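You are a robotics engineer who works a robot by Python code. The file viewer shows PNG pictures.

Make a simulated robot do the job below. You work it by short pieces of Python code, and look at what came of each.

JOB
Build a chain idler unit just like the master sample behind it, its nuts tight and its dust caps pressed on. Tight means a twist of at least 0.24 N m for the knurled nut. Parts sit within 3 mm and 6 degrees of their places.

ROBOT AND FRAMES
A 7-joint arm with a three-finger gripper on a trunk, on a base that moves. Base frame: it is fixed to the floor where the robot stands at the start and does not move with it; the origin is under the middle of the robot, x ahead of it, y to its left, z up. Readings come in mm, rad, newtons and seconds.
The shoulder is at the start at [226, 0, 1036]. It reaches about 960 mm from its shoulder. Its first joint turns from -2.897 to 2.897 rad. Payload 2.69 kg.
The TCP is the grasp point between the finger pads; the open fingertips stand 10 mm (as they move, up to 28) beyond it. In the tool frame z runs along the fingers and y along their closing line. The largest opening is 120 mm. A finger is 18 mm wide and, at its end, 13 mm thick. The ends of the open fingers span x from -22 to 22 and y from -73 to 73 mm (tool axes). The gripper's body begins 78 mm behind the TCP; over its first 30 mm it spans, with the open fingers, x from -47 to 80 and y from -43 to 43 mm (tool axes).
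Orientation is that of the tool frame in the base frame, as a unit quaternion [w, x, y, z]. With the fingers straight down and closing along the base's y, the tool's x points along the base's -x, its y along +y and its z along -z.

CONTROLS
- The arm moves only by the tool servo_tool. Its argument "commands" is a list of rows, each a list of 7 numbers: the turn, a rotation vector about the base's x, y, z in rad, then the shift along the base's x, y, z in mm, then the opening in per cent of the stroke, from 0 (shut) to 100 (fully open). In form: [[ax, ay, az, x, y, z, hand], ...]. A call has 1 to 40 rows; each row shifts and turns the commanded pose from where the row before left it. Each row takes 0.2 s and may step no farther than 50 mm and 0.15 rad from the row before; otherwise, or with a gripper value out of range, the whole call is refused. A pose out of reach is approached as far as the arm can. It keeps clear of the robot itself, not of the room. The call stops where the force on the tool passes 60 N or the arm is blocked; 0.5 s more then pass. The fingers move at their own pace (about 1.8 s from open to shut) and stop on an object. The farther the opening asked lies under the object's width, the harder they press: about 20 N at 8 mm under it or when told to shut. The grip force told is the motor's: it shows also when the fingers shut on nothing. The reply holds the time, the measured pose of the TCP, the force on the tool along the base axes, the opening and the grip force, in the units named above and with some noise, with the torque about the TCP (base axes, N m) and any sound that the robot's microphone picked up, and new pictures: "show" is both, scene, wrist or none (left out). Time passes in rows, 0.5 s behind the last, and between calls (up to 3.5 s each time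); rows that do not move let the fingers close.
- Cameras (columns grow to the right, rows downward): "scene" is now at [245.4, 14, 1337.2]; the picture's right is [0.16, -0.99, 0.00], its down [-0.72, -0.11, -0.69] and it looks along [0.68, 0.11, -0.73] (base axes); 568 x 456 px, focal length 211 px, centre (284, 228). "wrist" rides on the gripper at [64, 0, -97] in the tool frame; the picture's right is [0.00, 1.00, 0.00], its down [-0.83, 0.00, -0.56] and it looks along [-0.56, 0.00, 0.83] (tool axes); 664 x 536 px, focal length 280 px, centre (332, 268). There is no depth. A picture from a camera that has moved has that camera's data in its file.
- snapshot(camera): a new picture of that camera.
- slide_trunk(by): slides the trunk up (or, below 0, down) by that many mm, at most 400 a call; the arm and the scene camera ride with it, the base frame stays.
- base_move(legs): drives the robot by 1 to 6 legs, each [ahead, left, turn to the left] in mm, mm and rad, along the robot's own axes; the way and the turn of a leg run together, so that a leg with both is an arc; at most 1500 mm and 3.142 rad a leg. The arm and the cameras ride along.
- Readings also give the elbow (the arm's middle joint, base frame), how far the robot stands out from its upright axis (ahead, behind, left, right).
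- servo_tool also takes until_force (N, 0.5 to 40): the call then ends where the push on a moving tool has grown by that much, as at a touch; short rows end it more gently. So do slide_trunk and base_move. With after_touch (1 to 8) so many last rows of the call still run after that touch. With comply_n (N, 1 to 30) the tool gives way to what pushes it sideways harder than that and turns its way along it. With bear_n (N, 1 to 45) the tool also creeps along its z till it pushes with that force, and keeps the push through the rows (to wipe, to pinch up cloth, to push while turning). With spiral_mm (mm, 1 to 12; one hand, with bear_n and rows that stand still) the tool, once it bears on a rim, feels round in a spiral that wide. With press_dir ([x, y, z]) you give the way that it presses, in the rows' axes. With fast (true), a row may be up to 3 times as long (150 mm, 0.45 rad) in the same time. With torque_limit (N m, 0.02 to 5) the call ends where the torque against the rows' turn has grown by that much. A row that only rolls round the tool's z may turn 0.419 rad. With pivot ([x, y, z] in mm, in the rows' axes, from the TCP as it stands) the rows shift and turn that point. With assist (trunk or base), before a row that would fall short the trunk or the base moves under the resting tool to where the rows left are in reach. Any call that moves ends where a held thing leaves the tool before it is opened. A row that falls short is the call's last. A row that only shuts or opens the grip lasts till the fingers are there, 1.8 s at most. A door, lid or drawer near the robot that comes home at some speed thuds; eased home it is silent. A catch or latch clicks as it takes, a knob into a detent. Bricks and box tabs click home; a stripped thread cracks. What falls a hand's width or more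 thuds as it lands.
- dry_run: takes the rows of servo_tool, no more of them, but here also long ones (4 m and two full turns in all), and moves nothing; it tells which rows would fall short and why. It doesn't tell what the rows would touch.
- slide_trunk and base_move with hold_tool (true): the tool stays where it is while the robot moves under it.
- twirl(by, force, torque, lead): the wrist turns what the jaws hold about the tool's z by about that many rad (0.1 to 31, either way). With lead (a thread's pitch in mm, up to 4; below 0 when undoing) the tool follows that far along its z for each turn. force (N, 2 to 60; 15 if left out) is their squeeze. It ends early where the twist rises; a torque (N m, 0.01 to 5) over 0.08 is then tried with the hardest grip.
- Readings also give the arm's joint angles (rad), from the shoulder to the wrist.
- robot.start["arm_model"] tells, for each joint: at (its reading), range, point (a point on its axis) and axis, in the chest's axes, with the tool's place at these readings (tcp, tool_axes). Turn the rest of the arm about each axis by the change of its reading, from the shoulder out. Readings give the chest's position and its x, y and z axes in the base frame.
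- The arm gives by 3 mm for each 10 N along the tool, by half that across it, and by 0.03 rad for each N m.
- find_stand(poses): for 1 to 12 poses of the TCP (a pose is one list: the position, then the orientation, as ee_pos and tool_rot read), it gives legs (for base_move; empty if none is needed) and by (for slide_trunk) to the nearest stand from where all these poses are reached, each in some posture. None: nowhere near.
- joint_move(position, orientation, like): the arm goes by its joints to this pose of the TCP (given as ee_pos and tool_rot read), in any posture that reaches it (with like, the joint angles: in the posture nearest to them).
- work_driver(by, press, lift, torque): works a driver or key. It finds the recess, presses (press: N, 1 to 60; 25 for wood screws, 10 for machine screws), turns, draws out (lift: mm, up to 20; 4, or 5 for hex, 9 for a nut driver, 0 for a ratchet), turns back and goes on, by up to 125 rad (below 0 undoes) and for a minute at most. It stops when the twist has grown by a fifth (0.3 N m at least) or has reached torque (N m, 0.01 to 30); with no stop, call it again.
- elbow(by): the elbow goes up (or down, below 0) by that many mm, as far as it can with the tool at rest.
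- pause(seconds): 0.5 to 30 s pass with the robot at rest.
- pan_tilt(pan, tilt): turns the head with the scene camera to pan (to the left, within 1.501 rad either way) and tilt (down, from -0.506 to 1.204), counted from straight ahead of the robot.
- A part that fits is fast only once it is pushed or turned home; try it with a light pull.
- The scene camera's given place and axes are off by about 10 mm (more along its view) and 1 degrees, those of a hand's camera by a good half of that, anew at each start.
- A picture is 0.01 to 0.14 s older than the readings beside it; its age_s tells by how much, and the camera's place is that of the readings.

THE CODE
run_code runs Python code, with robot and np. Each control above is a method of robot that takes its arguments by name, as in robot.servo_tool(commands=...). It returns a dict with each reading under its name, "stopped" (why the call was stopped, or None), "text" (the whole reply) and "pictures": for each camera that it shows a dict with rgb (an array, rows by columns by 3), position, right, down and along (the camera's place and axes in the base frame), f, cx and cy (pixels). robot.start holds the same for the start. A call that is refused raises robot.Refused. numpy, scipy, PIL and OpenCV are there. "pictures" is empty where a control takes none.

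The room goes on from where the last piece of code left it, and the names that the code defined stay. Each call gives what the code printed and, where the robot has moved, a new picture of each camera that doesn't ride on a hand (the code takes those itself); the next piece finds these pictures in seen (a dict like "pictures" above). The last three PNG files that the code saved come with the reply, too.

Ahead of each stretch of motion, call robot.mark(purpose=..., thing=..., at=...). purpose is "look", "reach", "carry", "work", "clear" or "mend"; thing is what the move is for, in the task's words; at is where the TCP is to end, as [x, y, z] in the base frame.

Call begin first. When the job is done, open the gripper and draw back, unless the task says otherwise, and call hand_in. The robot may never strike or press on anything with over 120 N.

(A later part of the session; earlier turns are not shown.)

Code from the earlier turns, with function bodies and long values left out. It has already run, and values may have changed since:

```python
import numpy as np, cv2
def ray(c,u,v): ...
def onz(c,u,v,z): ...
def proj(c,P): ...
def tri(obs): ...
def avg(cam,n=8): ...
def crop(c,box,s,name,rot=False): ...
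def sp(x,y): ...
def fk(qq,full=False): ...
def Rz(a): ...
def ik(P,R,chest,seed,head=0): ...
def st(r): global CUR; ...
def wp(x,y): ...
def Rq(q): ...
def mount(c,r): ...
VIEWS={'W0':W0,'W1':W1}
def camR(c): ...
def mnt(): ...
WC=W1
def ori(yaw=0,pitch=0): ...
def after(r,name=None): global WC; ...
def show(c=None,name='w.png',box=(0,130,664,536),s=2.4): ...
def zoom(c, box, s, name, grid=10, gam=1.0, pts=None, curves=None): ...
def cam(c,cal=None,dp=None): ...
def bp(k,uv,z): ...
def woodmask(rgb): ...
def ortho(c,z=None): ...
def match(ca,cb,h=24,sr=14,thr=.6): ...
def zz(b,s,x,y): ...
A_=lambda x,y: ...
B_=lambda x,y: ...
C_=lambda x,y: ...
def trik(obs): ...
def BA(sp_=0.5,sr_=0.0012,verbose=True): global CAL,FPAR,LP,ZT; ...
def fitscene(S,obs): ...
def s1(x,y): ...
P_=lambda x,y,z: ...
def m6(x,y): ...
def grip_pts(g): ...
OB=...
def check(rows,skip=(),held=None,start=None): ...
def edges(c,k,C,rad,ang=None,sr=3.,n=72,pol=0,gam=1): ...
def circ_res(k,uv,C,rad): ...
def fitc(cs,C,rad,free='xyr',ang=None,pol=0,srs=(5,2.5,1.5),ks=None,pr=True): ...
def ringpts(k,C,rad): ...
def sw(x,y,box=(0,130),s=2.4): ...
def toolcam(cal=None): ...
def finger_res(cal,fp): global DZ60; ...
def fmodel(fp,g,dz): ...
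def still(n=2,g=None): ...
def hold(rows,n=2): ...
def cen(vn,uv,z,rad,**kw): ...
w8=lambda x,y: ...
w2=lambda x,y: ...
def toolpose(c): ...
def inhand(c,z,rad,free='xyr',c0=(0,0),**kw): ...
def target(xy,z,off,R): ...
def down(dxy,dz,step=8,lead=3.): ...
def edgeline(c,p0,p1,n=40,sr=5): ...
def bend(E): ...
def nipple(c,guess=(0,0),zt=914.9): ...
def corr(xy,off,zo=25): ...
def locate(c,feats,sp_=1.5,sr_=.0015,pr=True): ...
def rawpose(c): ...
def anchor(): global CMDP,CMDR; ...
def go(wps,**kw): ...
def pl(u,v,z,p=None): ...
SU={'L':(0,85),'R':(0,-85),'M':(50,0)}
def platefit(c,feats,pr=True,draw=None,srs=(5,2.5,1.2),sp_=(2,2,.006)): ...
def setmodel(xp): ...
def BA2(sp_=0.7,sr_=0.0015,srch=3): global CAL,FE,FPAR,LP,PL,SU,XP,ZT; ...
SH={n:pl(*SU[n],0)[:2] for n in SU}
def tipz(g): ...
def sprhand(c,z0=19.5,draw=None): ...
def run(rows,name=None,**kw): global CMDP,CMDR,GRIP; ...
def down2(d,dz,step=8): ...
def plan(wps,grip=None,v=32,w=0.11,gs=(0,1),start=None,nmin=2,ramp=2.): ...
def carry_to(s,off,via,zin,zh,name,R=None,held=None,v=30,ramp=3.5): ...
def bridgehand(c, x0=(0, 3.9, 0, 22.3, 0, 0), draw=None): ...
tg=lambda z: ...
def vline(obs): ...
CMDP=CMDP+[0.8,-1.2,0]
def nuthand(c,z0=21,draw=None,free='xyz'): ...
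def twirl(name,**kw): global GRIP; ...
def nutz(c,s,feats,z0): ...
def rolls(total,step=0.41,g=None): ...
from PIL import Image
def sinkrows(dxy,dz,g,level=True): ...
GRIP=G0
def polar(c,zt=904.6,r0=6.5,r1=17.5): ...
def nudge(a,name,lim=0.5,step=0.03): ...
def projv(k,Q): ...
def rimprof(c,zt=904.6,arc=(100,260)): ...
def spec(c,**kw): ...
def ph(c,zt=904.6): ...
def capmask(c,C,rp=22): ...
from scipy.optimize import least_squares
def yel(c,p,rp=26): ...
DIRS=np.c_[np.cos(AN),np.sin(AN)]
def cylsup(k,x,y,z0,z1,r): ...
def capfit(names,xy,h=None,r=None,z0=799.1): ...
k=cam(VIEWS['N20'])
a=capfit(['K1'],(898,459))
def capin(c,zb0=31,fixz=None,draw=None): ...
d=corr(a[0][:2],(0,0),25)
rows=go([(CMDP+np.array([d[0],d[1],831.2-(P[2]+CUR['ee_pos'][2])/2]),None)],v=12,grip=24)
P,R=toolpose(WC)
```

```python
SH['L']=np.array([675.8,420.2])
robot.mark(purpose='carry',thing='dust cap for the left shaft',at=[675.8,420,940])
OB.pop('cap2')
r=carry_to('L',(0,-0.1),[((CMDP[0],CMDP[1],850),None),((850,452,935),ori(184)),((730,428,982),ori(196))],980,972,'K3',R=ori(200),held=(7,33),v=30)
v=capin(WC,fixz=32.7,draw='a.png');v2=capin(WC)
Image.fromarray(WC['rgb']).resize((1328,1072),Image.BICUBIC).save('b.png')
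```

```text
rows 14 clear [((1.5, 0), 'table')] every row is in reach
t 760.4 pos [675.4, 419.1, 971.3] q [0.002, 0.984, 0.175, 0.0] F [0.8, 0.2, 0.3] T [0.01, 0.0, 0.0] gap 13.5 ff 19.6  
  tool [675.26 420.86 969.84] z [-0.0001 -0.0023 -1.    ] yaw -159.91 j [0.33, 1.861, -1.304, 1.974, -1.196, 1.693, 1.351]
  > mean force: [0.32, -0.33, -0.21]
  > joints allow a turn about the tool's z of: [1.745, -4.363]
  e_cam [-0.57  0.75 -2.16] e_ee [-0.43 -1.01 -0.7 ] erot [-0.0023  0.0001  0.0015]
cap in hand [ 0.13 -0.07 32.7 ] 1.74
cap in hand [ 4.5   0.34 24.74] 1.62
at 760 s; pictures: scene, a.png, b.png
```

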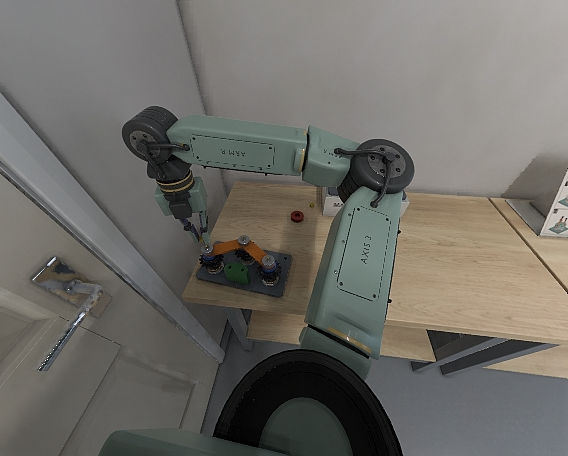

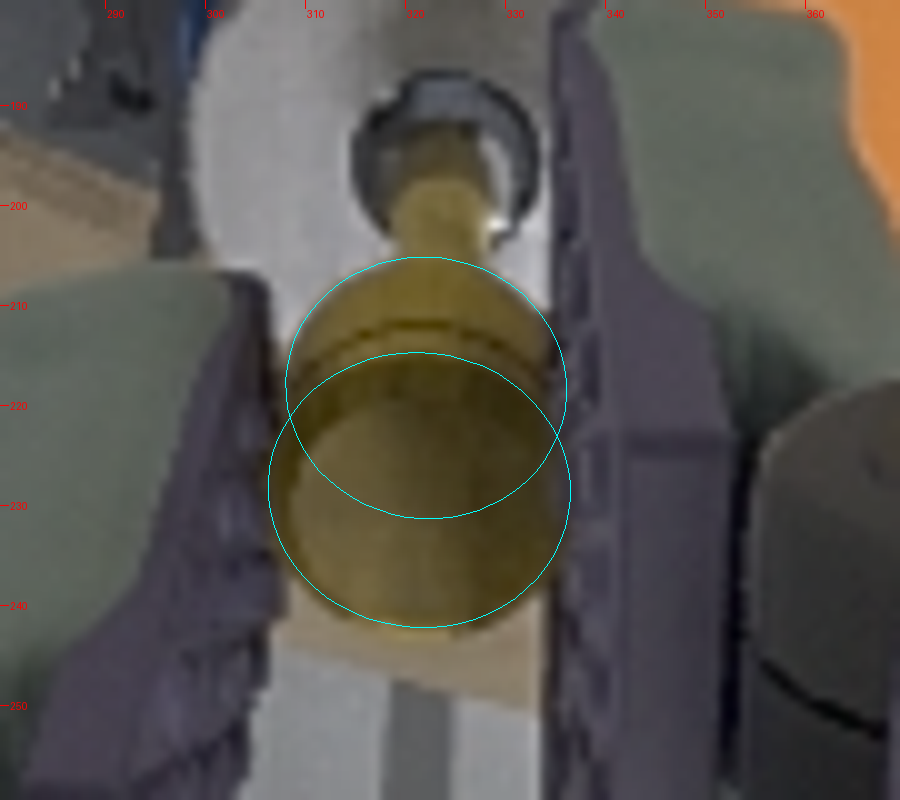

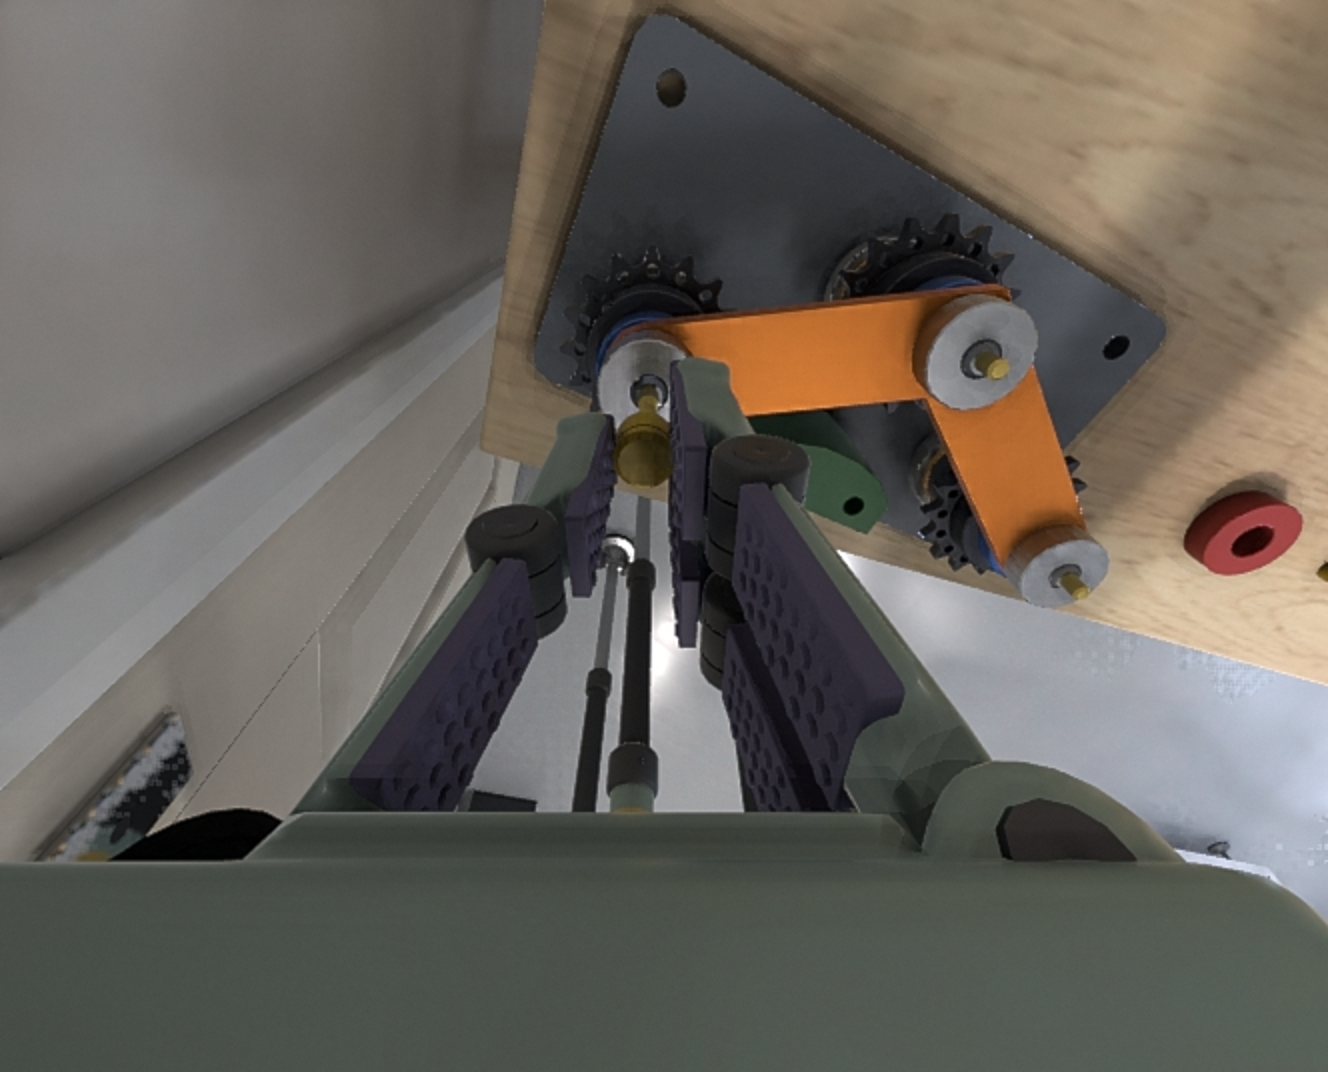

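```python
p=platefit(WC,['hL','hR','nM','nR','gR'],sp_=(3,3,.004),srs=(6,3,1.2))
S=pl(*SU['L'],907,p);k=cam(WC);an=np.degrees(np.arctan2(*(S[:2]-k['position'][:2])[::-1]))+180
y=fitc(WC,[S[0],S[1],904.8],5.9,'xy',ang=(an-120,an+120),srs=(2,1.2))[0];print(S,y)
y2=fitc(WC,[S[0],S[1],915.0],3.0,'xy',ang=(an-110,an+110),srs=(1.5,1.))[0]
offc=(0.0,-0.2)
print(corr(S[:2],offc,33),corr(y[:2],offc,33),corr(y2[:2],offc,33))
zoom(WC,(295,165,350,220),16,'a.png',curves=[ringpts(k,[S[0],S[1],904.8],5.9),ringpts(k,[S[0],S[1],915.1],3.0)])
```

```text
plate [669.3693 336.0885  -0.0722] [1.421  0.0009 0.0005] {'hL': (36, 0.25), 'hR': (36, 0.07), 'nM': (35, 0.44), 'nR': (34, 0.12), 'gR': (36, 0.26)} tool [675.21 420.95 971.27]
circle [675.42 420.72 904.8    5.9 ] n 72 mad 0.14
[675.49916144 420.87561041 907.        ] [675.42316005 420.7170947  904.8          5.9       ]
circle [675.33 420.74 915.     3.  ] n 49 mad 0.08
[ 0.37426848 -0.2166501 ] [ 0.29826709 -0.37516581] [ 0.20928709 -0.34940587]
at 760 s; pictures: a.png
```

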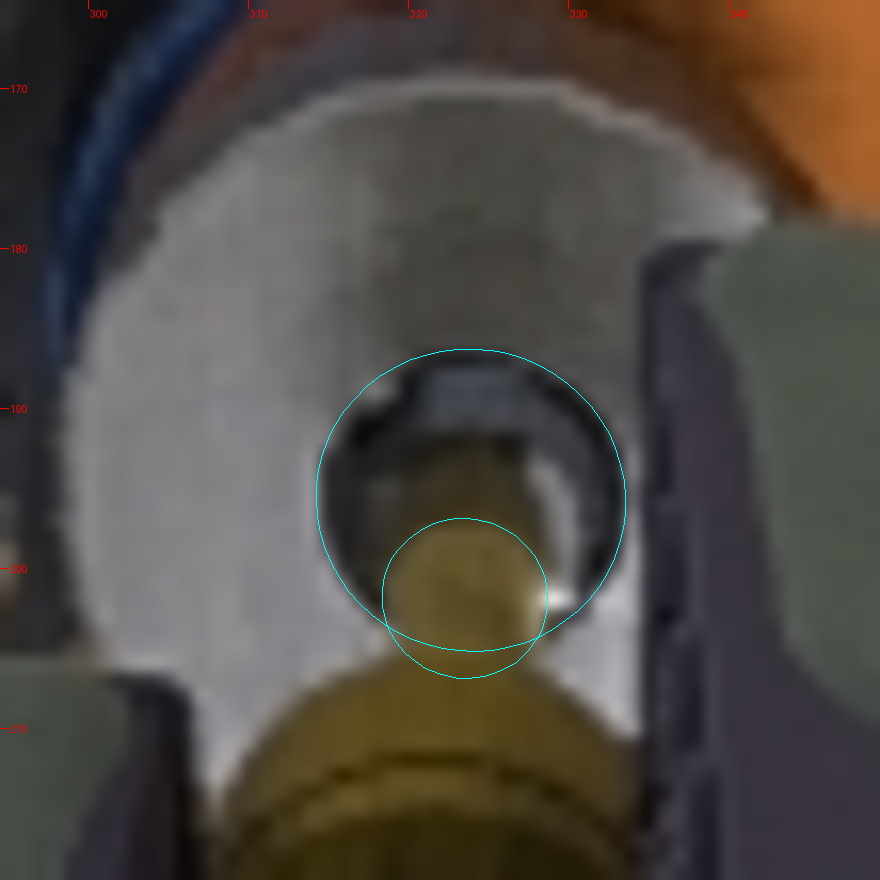

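```python
d=np.array([0.28,-0.33])
rows=[[0,0,0,float(d[0]),float(d[1]),-4,GRIP]]+[[0,0,0,0,0,-5,GRIP]]*3+[[0,0,0,0,0,-2,GRIP]]*7
r=run(rows,'K4',until_force=4)
v=capin(WC,fixz=32.7,draw='a.png')
p=platefit(WC,['hL','nM','nR'],sp_=(3,3,.004),srs=(6,3,1.2));S=pl(*SU['L'],907,p);print(corr(S[:2],offc,33))
```

```text
t 763.0 pos [675.2, 419.8, 940.8] q [0.001, 0.984, 0.175, 0.0] F [-0.7, 0.2, 0.5] T [0.03, 0.0, 0.02] gap 13.5 ff 20.1  
  tool [675.03 420.38 939.16] z [-0.0019 -0.0017 -1.    ] yaw -159.8 j [0.333, 1.815, -1.353, 2.011, -1.255, 1.658, 1.363]
  > joints allow a turn about the tool's z of: [1.745, -4.363]
  e_cam [-0.98  0.63  0.44] e_ee [-0.81  0.05  2.09] erot [-0.0012  0.0019  0.0032]
cap in hand [ 0.12 -0.17 32.7 ] 0.66
plate [668.4775 335.2331  -0.069 ] [-1.9214 -0.0002 -0.0001] {'hL': (34, 0.15), 'nM': (13, 0.21), 'nR': (10, 0.14)} tool [675.04 420.37 937.23]
[-0.57677252 -0.45344492]
at 763 s; pictures: scene, a.png
```

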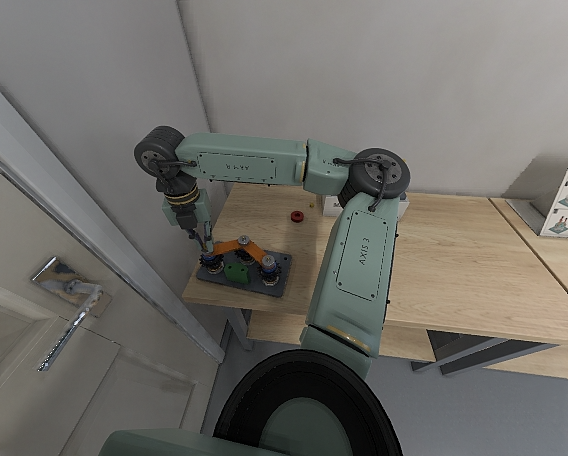

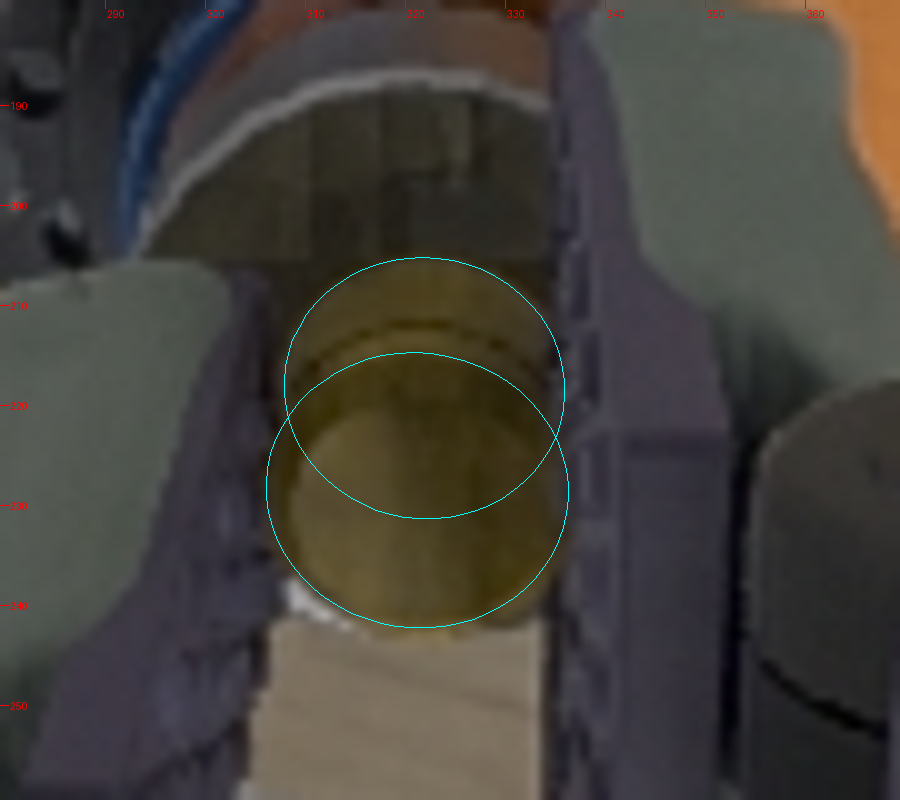

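```python
robot.mark(purpose='work',thing='dust cap on the left shaft',at=[675.3,420,936])
r=run([[0,0,0,0,0,-1,GRIP]]*6+still(2),'K5',until_force=12)
print(r['text'])
v=capin(WC,fixz=32.7,draw='a.png')
```

```text
t 764.9 pos [675.0, 420.1, 940.8] q [0.001, 0.984, 0.175, 0.0] F [-3.4, -0.3, 3.3] T [0.03, 0.04, -0.01] gap 13.5 ff 19.5 STOP stopped in row 7: the force on the tool changed by as much as was asked; the commanded pose now lies on the row's line, as far along as the tool got
  tool [674.82 420.77 939.24] z [-0.0031 -0.0014 -1.    ] yaw -159.77 j [0.333, 1.817, -1.354, 2.009, -1.253, 1.656, 1.363]
  > joints allow a turn about the tool's z of: [1.745, -4.363]
  > heard: snap
  > stopped in row 7: the force on the tool changed by as much as was asked; the commanded pose now lies on the row's line, as far along as the tool got
  e_cam [-1.01  0.96  6.27] e_ee [-0.83  0.28  7.83] erot [-0.0006  0.0026  0.0029]
time: 764.9
ee_pos: [675.0, 420.1, 940.8]
tool_rot: [0.001, 0.984, 0.175, 0.0]
force: [-3.4, -0.3, 3.3]
ft_torque: [0.03, 0.04, -0.01]
finger_gap: 13.5
finger_force: 19.5
joint angles: [0.333, 1.817, -1.354, 2.009, -1.253, 1.656, 1.363]
elbow: [694.0, 63.7, 1131.9]
joints allow a turn about the tool's z of: [1.745, -4.363]
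trunk travel left (down, up): [-616.0, -3.0]
robot x, y, heading: [128.8, 144.3, -0.001]
stands out: [636.0, 306.0, 326.0, 306.0]
chest position: [254.3, 143.3, 1039.6]
chest axes: [[1.0, -0.0022, 0.0004], [0.0022, 1.0, 0.0001], [-0.0004, -0.0001, 1.0]]
head pan, tilt: [0.155, 0.812]
heard: snap
stopped in row 7: the force on the tool changed by as much as was asked; the commanded pose now lies on the row's line, as far along as the tool got
cap in hand [-0.1  -0.02 32.7 ] 0.99
at 765 s; pictures: scene, a.png
```

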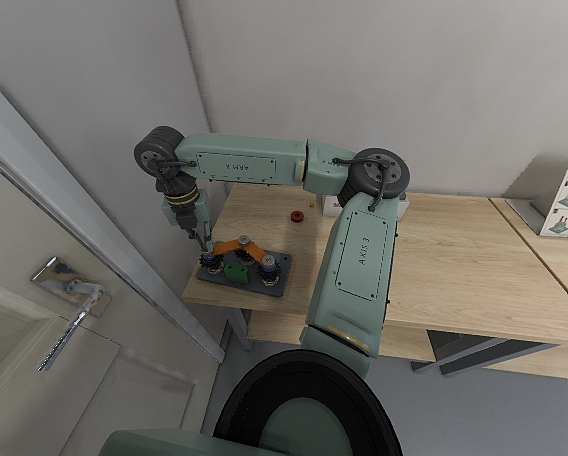

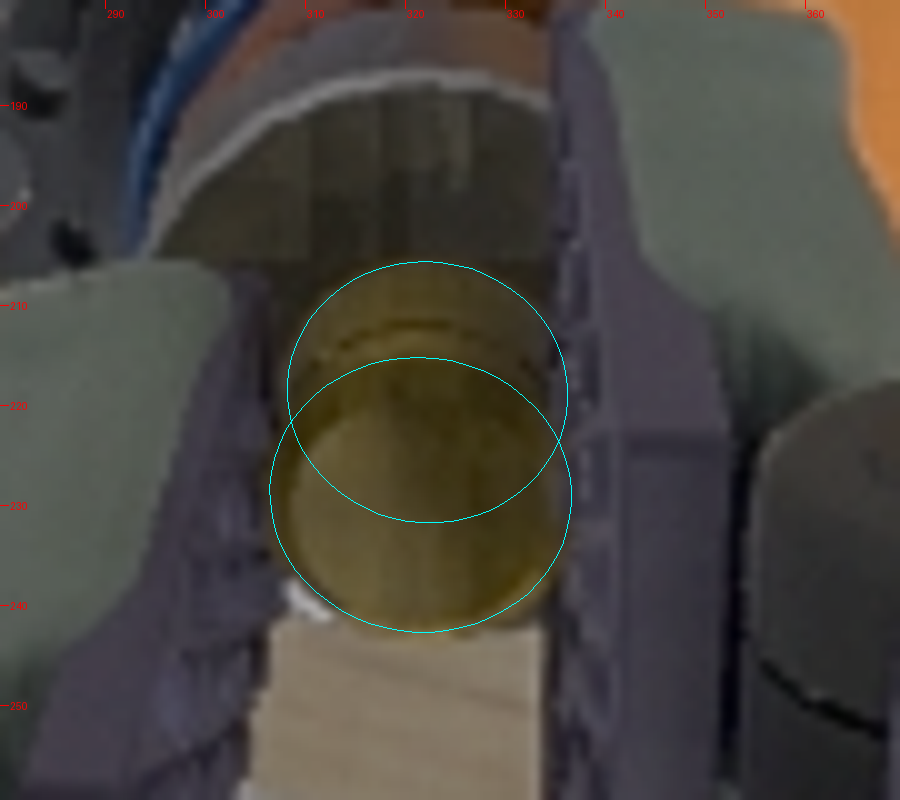

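```python
s=seen['scene'];ks=cam(s);P,R=toolpose(WC)
def boxc(x0,x1,y0,y1,z):
    Q=np.array([[x0,y0,z],[x1,y0,z],[x1,y1,z],[x0,y1,z],[x0,y0,z]],float);return projv(ks,P+Q@R.T)[:,:2]
zoom(s,(120,110,260,280),7,'a.png',gam=.8,curves=[boxc(-47,80,-43,43,-78),boxc(-47,80,-43,43,-108),boxc(-47,47,-47,47,-160)])
Image.fromarray(s['rgb'][135:225,310:420]).resize((1100,900),Image.BICUBIC).save('b.png')
```

```text
at 765 s; pictures: a.png, b.png
```

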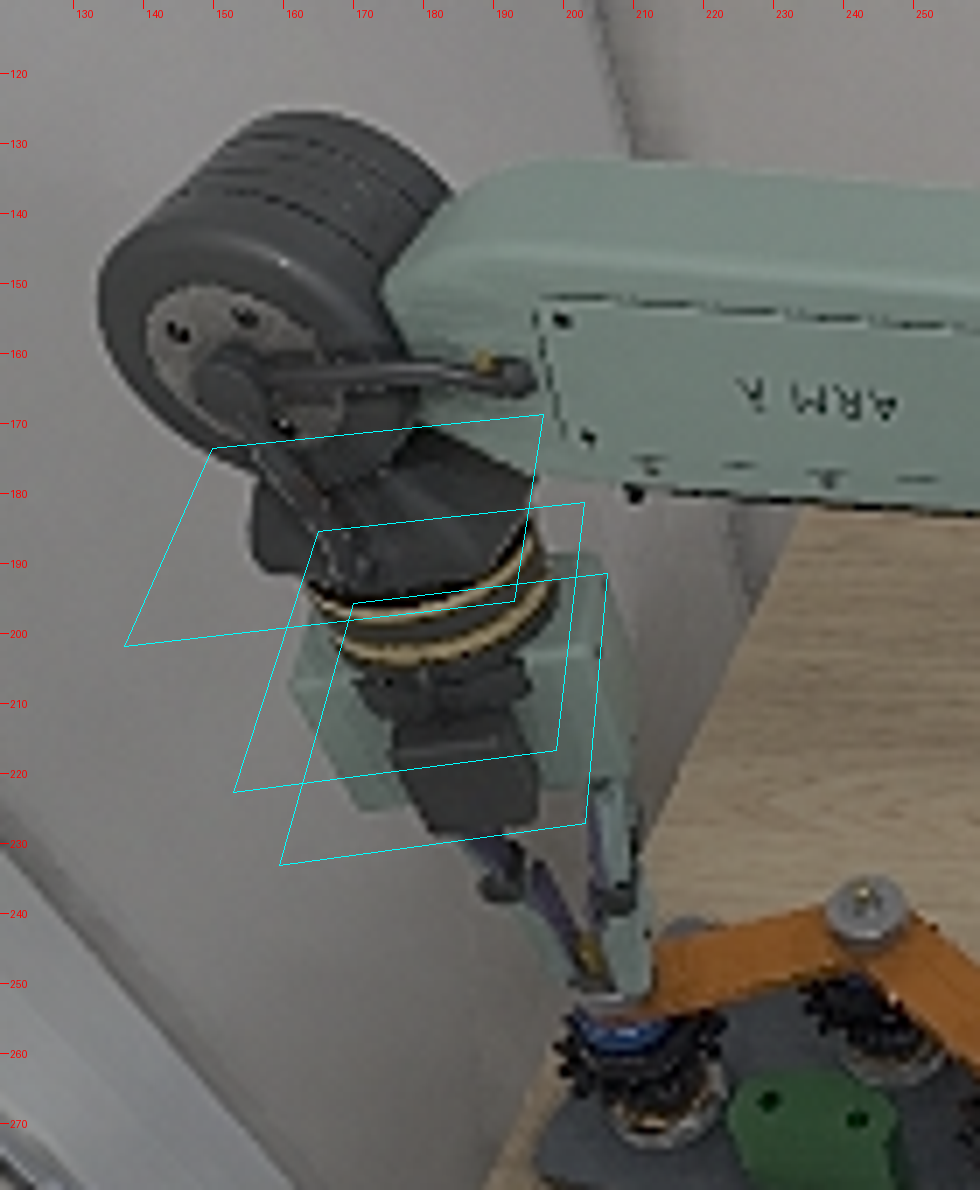

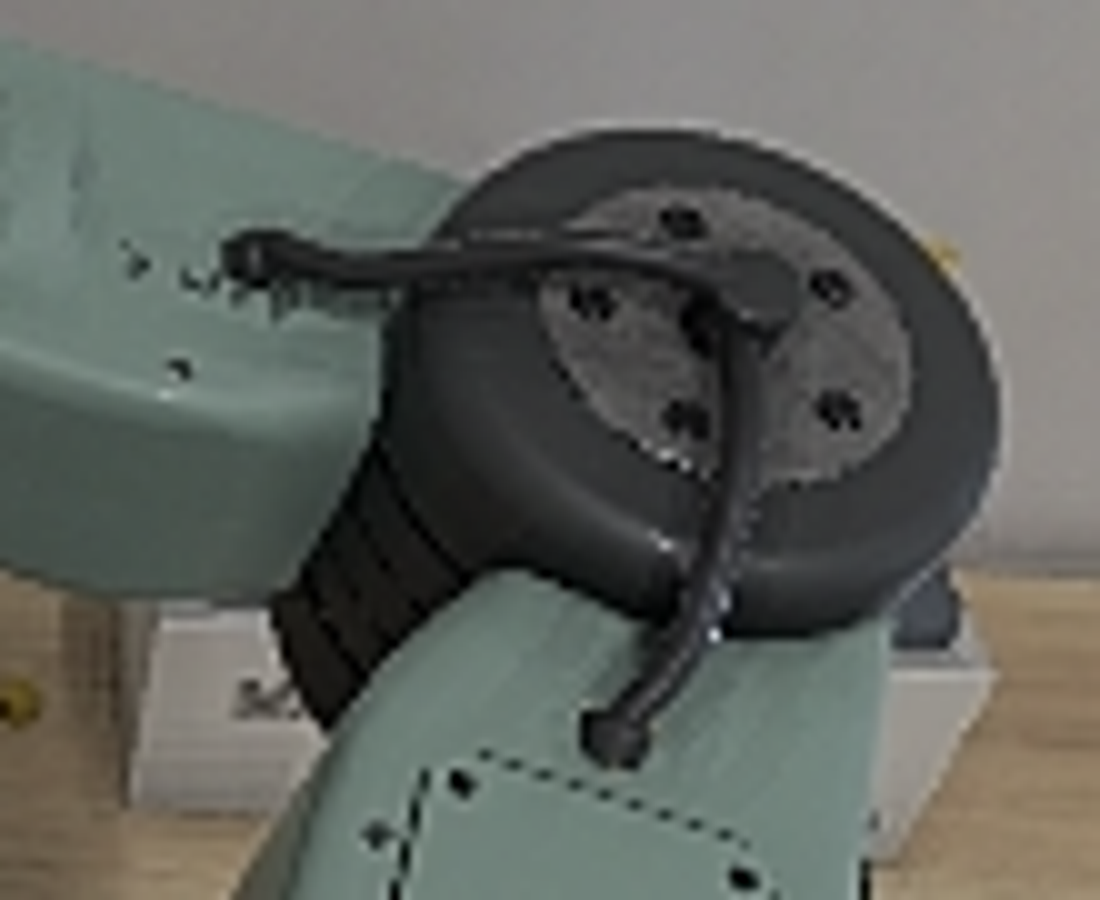

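```python
robot.mark(purpose='clear',thing='dust cap on the left shaft',at=[675,420,965])
g=27/1.2
r=run([[0,0,0,0,0,0,g]],'K6')
OB['capL']=(675.5,420,7,919.5)
rows=go([((CMDP[0],CMDP[1],962),None),((745,385,975),ori(215)),((940,225,940),ori(262)),((1000,163,885),ori(269)),((1006,156,856),ori(270))],v=34,ramp=2.5)
check(rows,skip=['shL','nutL'])
zoom(WC,(280,180,370,260),10,'a.png',gam=.8)
```

```text
t 766.6 pos [674.8, 419.5, 945.0] q [0.001, 0.985, 0.175, 0.0] F [-0.2, 0.0, -0.4] T [0.01, 0.01, 0.01] gap 26.7 ff 0.1  
  tool [675.26 420.63 944.09] z [-0.0023 -0.0009 -1.    ] yaw -159.88 j [0.333, 1.822, -1.346, 2.005, -1.244, 1.662, 1.363]
  > mean force: [-0.06, 0.0, 0.06]
  > joints allow a turn about the tool's z of: [1.745, -4.363]
  e_cam [0.35 0.19 4.07] e_ee [-0.11 -0.94  4.98] erot [ 0.0005 -0.0009 -0.0019]
rows 17 clear [((5.8, 0), 'capL'), ((10.9, 16), 'box'), ((19.2, 16), 'mL'), ((20.2, 16), 'cap1')] every row is in reach
at 767 s; pictures: scene, a.png
```

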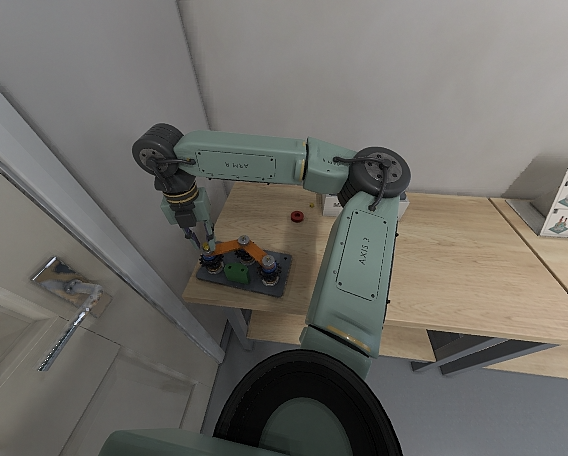

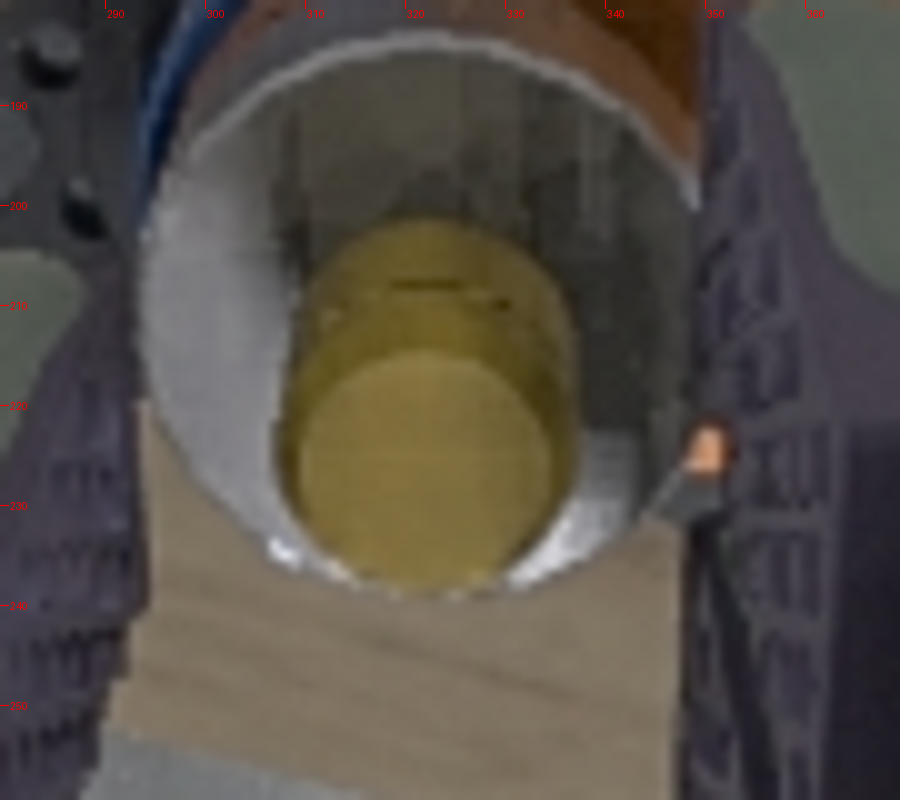

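```python
def capz(c,s,feats):
    p=platefit(c,feats,sp_=(3,3,.004),srs=(6,3,1.2));k=cam(c);C=pl(*SU[s],904.6,p)
    a=np.degrees(np.arctan2(*(C[:2]-k['position'][:2])[::-1]))+180
    x=fitc(c,C,15.9,'xy',ang=(a-100,a+100),srs=(4,2,1.2))[0]
    sp=(yel(c,proj(k,[x[0],x[1],913]))@DIRS.T).max(0)
    o=least_squares(lambda v:cylsup(k,x[0],x[1],v[0]-12,v[0],7.15)-sp,[919.],loss='soft_l1',f_scale=.3);print('cap top',o.x.round(2),np.abs(o.fun).mean().round(2))
capz(WC,'L',['hL','nM','nR'])
anchor()
rows=go([((CMDP[0],CMDP[1],962),None),((745,385,975),ori(215)),((940,225,940),ori(262)),((1000,164,885),ori(269)),((1006,157,856),ori(270))],v=34,ramp=2.5)
robot.mark(purpose='reach',thing='dust cap beside the master',at=[1006,156,831])
r=run(hold(rows),'K7')
a=capfit(['K7'],(1006,156))
Image.fromarray(WC['rgb']).resize((1328,1072),Image.BICUBIC).save('b.png')
```

```text
plate [669.985  335.3214  -0.0663] [ 0.4266  0.     -0.0003] {'hL': (36, 0.28), 'nM': (17, 0.39), 'nR': (19, 0.29)} tool [675.29 420.63 944.49]
circle [675.66 420.5  904.6   15.9 ] n 68 mad 0.25
cap top [919.21] 0.63
t 771.3 pos [1006.5, 157.9, 855.5] q [-0.001, 0.707, 0.707, 0.003] F [0.6, -0.4, -0.8] T [0.0, 0.01, 0.01] gap 26.7 ff 0.0  
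  tool [1008.13  158.9   855.17] z [ 0.0021  0.0042 -1.    ] yaw -89.96 j [0.515, 1.635, -1.524, 1.075, -1.534, 1.639, -1.009]
  > mean force: [0.0, 0.09, 0.1]
  > joints allow a turn about the tool's z of: [4.014, -1.92]
  e_cam [ 2.13  1.9  -0.83] e_ee [ 0.5  0.9 -0.5] erot [ 0.0042 -0.0021  0.0007]
[1006.53  155.78   10.68    7.5 ] 0.24
at 771 s; pictures: scene, b.png
```

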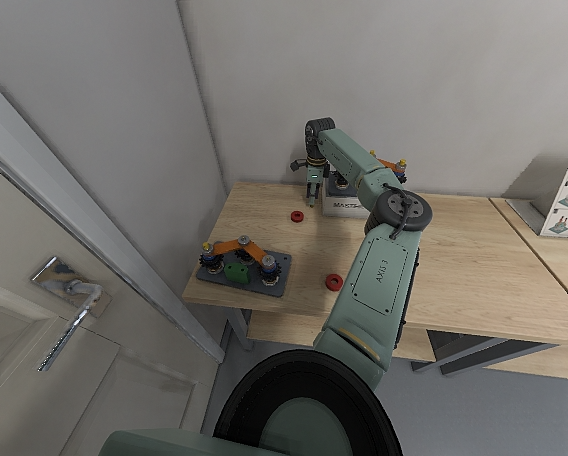

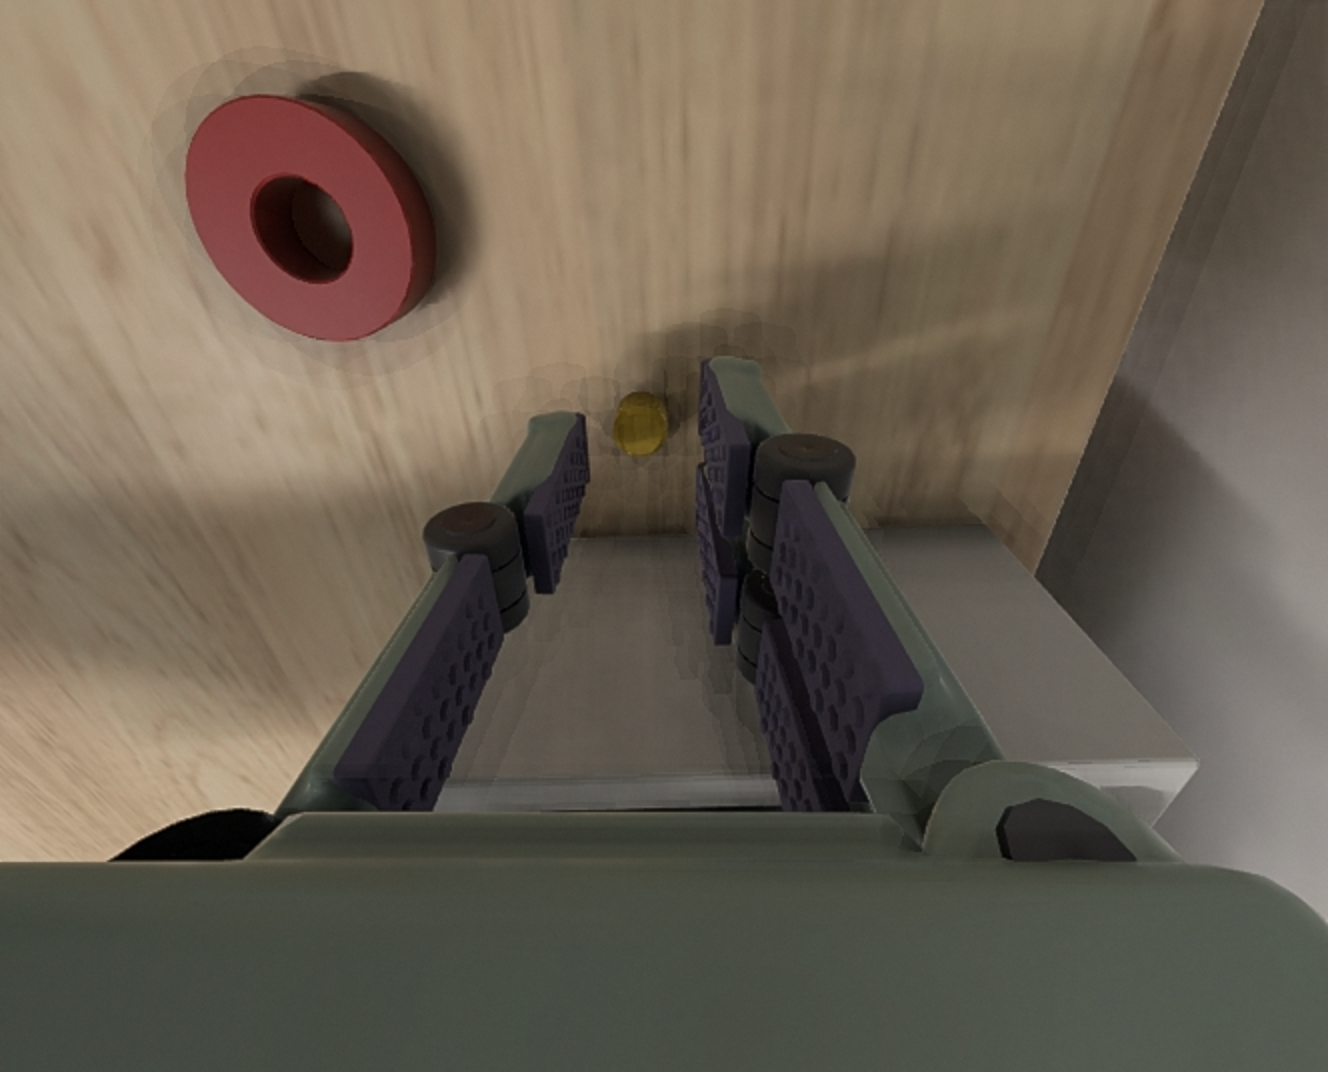

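```python
k=cam(WC);B=bp(k,(320,267.5),799.1);print('foot',B)
for v_ in (388,404):
    Q=bp(k,(320,v_),850);dv=Q-k['position'];t=(B[1]-k['position'][1])/dv[1];print(v_,k['position']+t*dv)
a=capfit(['K7'],(1006,156),h=12,r=7.15)
d=corr(a[0][:2],(0,-0.15),25);P,R=toolpose(WC);print(d)
rows=go([(CMDP+np.array([d[0],d[1],831.2-(P[2]+CUR['ee_pos'][2])/2]),None)],v=11,grip=24)
check(rows,skip=['cap1'])
```

```text
foot [1005.50458175  114.18201225  799.1       ]
388 [1008.33950192  114.18201225  887.62374312]
404 [1008.55509677  114.18201225  894.35594781]
[1006.51  156.1    12.      7.5 ] 0.31
[-1.51895981 -2.90382833]
rows 5 clear [((3.0, 4), 'table'), ((8.7, 4), 'box'), ((18.5, 4), 'mL')] every row is in reach
at 771 s; pictures: scene
```

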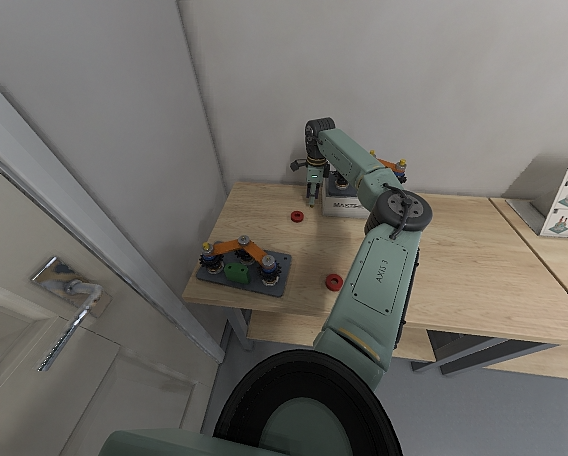

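```python
r=run(rows+still(1,24)+still(1,2)+still(1,2),'K8')
P,R=toolpose(WC);zb=(P[2]+CUR['ee_pos'][2])/2-799.1;v=capin(WC,fixz=zb,draw='a.png')
```

```text
t 773.4 pos [1006.0, 153.8, 831.4] q [0.0, 0.707, 0.707, 0.003] F [0.5, -0.9, -1.0] T [0.0, 0.01, 0.01] gap 13.9 ff 20.1  
  tool [1005.55  155.04  830.11] z [ 0.0027  0.0037 -1.    ] yaw -90.09 j [0.532, 1.602, -1.545, 1.1, -1.553, 1.604, -1.004]
  > mean force: [-0.04, 0.18, -0.14]
  > joints allow a turn about the tool's z of: [4.014, -1.92]
  e_cam [ 0.8   0.67 -1.62] e_ee [ 1.26 -0.58 -0.33] erot [ 0.0026 -0.0022 -0.0017]
cap in hand [ 0.43 -0.48 31.66] 0.65
at 773 s; pictures: scene, a.png
```

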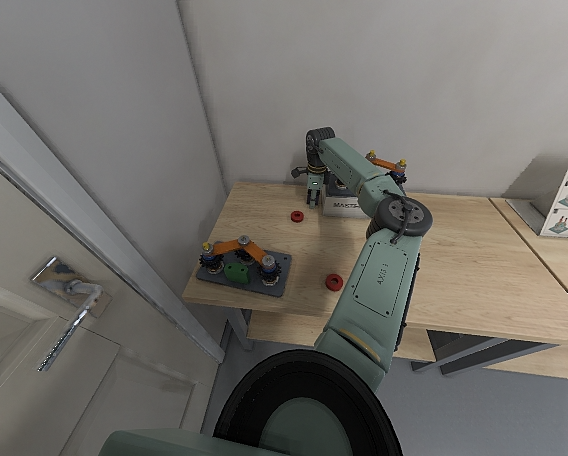

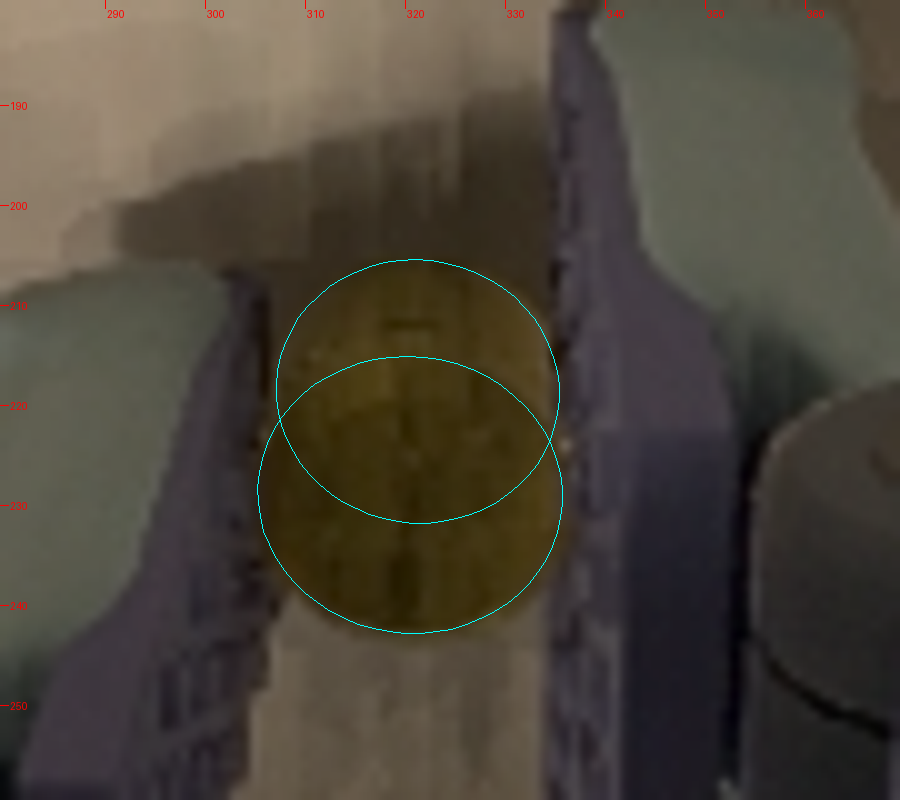

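```python
SH['M']=np.array([719.5,331.6]);OB.pop('cap1')
robot.mark(purpose='carry',thing='dust cap for the middle shaft',at=[719.5,331.6,940])
r=carry_to('M',(0,-0.2),[((CMDP[0],CMDP[1]+1,850),None),((965,195,920),None),((775,305,982),None)],980,972,'K9',R=ori(270),held=(7,33),v=30)
def capalign(c,s,feats,offc=(0.0,-0.2)):
    p=platefit(c,feats,sp_=(3,3,.004),srs=(6,3,1.2))
    S=pl(*SU[s],907,p);k=cam(c);an=np.degrees(np.arctan2(*(S[:2]-k['position'][:2])[::-1]))+180
    y=fitc(c,[S[0],S[1],904.8],5.9,'xy',ang=(an-120,an+120),srs=(2,1.2))[0]
    y2=fitc(c,[S[0],S[1],915.0],3.0,'xy',ang=(an-110,an+110),srs=(1.5,1.))[0]
    D=np.array([corr(q[:2],offc,33) for q in (S,y,y2)]);print(D.round(2))
    kt=toolcam()
    zoom(c,(285,165,360,250),11,'a.png',curves=[ringpts(k,[S[0],S[1],904.8],5.9),ringpts(k,[S[0],S[1],915.1],3.0),ringpts(kt,[*offc,32.5],7.15),ringpts(kt,[*offc,20.5],7.15)])
    return D.mean(0)
Image.fromarray(WC['rgb']).resize((1328,1072),Image.BICUBIC).save('b.png')
```

```text
rows 17 clear [((-0.0, 0), 'table'), ((9.5, 0), 'box'), ((17.6, 0), 'mL')] every row is in reach
t 777.3 pos [719.7, 333.0, 968.9] q [-0.001, 0.707, 0.707, -0.001] F [-0.1, -0.7, 0.0] T [0.01, 0.0, -0.04] gap 13.9 ff 19.6  
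  tool [719.11 333.12 969.49] z [-0.0012 -0.0007 -1.    ] yaw -90.06 j [0.592, 1.873, -1.3, 2.018, -1.18, 1.672, -0.084]
  > mean force: [-0.39, 0.21, 0.28]
  > joints allow a turn about the tool's z of: [3.142, -2.967]
  e_cam [-0.59  1.52 -2.51] e_ee [ 0.   1.4 -3.1] erot [-0.0007  0.0012 -0.0011]
at 777 s; pictures: scene, b.png
```

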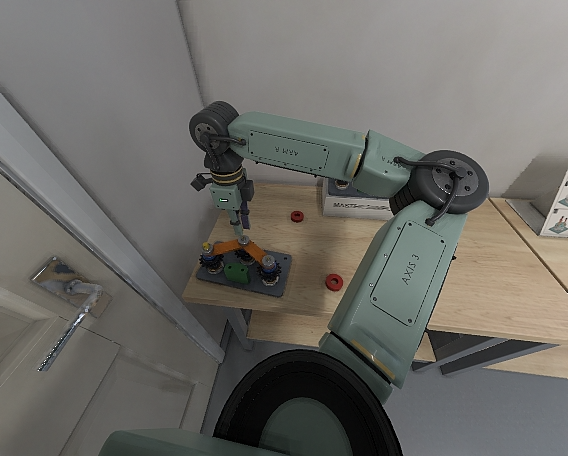

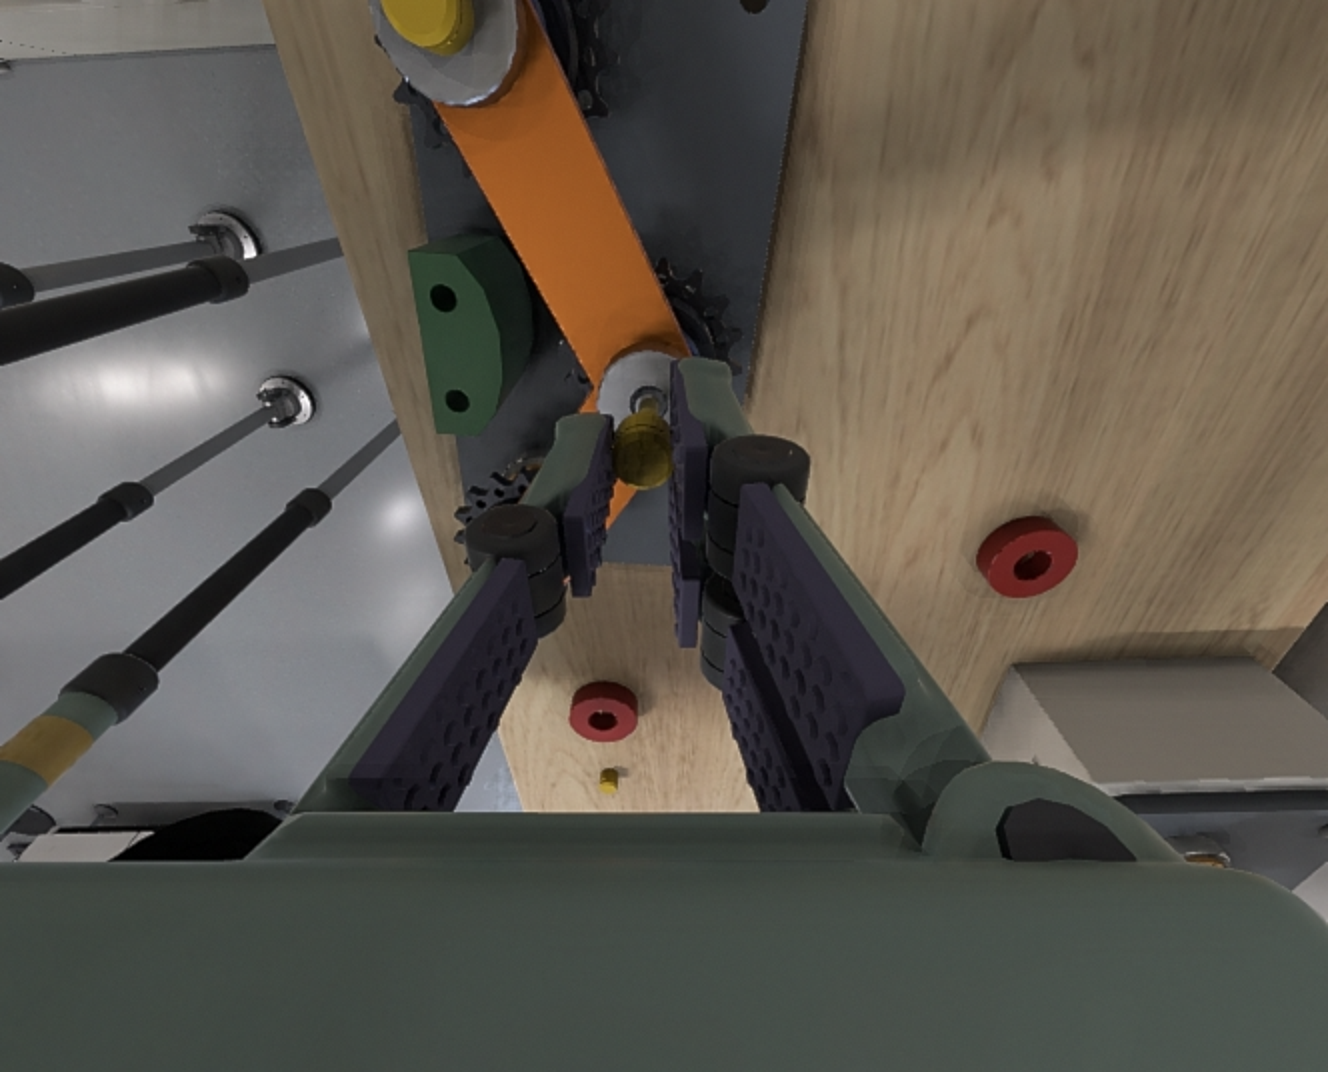

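```python
d=capalign(WC,'M',['gL','gR']);print(d,toolpose(WC)[0],CUR['ee_pos'])
```

```text
plate [669.5212 333.8704  -0.0696] [-0.149   0.0001 -0.0001] {'gL': (36, 0.09), 'gR': (36, 0.11)} tool [719.11 333.12 969.34]
circle [719.23 330.41 904.8    5.9 ] n 68 mad 0.11
circle [718.81 330.37 915.     3.  ] n 64 mad 0.24
[[ 0.56 -2.71]
 [ 0.35 -2.69]
 [-0.06 -2.74]]
[ 0.28535887 -2.71329383] [719.11326979 333.12381551 969.33519007] [719.7, 333.0, 968.9]
at 777 s; pictures: a.png
```

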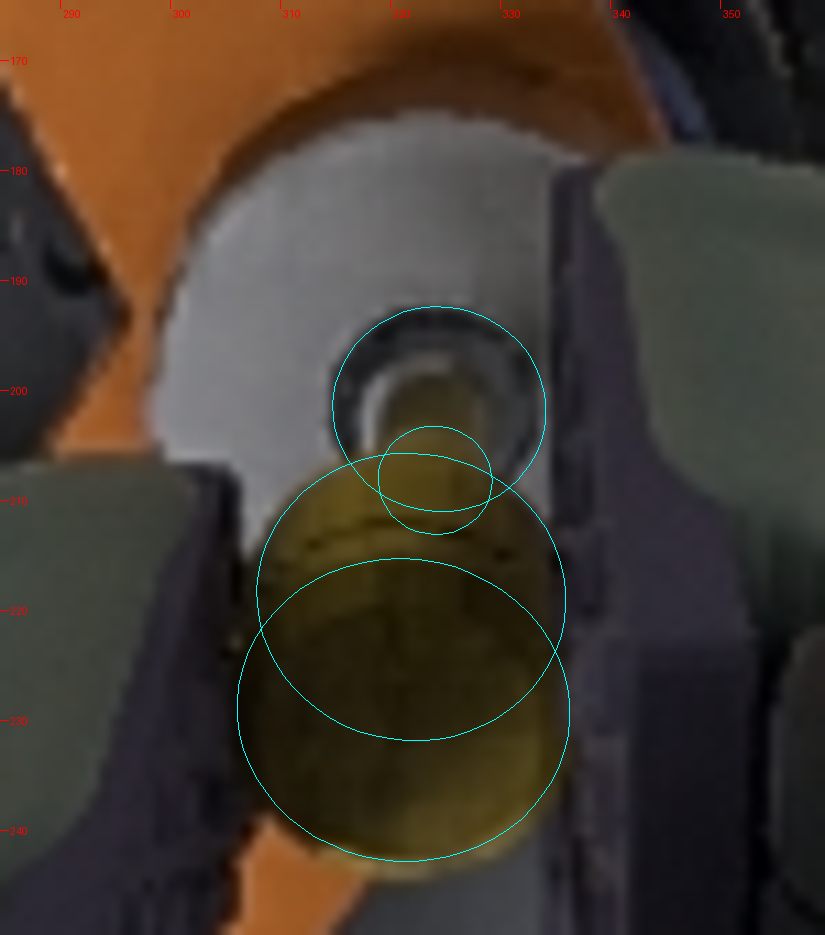

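```python
r=run(hold(down2(d,17.5,step=6),1),'K10')
def capalign2(c,s,feats,offc=(0.0,-0.2)):
    p=platefit(c,feats,sp_=(3,3,.004),srs=(6,3,1.2));S=pl(*SU[s],904.6,p);k=cam(c)
    an=np.degrees(np.arctan2(*(S[:2]-k['position'][:2])[::-1]))+180
    y=fitc(c,S,15.8,'xy',ang=(an-70,an+70),srs=(2,1.2))[0]
    D=np.array([corr(q[:2],offc,33) for q in (S,y)]);print(D.round(2));kt=toolcam()
    zoom(c,(285,165,360,250),11,'a.png',curves=[ringpts(k,S,15.9),ringpts(k,S,5.9),ringpts(kt,[*offc,32.5],7.15),ringpts(kt,[*offc,20.5],7.15)])
    return D.mean(0)
d=capalign2(WC,'M',['gL','gR'])
```

```text
t 778.7 pos [719.7, 328.6, 951.9] q [-0.001, 0.707, 0.707, -0.001] F [-0.3, -0.6, 0.3] T [0.01, 0.02, -0.01] gap 13.9 ff 20.2  
  tool [718.98 328.1  951.38] z [ 0.0006  0.0011 -1.    ] yaw -90.06 j [0.604, 1.852, -1.328, 2.044, -1.21, 1.649, -0.084]
  > joints allow a turn about the tool's z of: [3.142, -2.967]
  e_cam [-0.95 -1.08 -2.56] e_ee [-0.23 -0.58 -2.04] erot [ 0.0012 -0.0008 -0.0008]
plate [668.856  333.5052  -0.0699] [ 0.2989 -0.0001  0.    ] {'gL': (36, 0.08), 'gR': (36, 0.16)} tool [718.98 328.09 951.68]
circle [718.49 330.3  904.6   15.8 ] n 50 mad 0.23
[[-0.02  1.89]
 [-0.31  2.18]]
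at 779 s; pictures: scene, a.png
```

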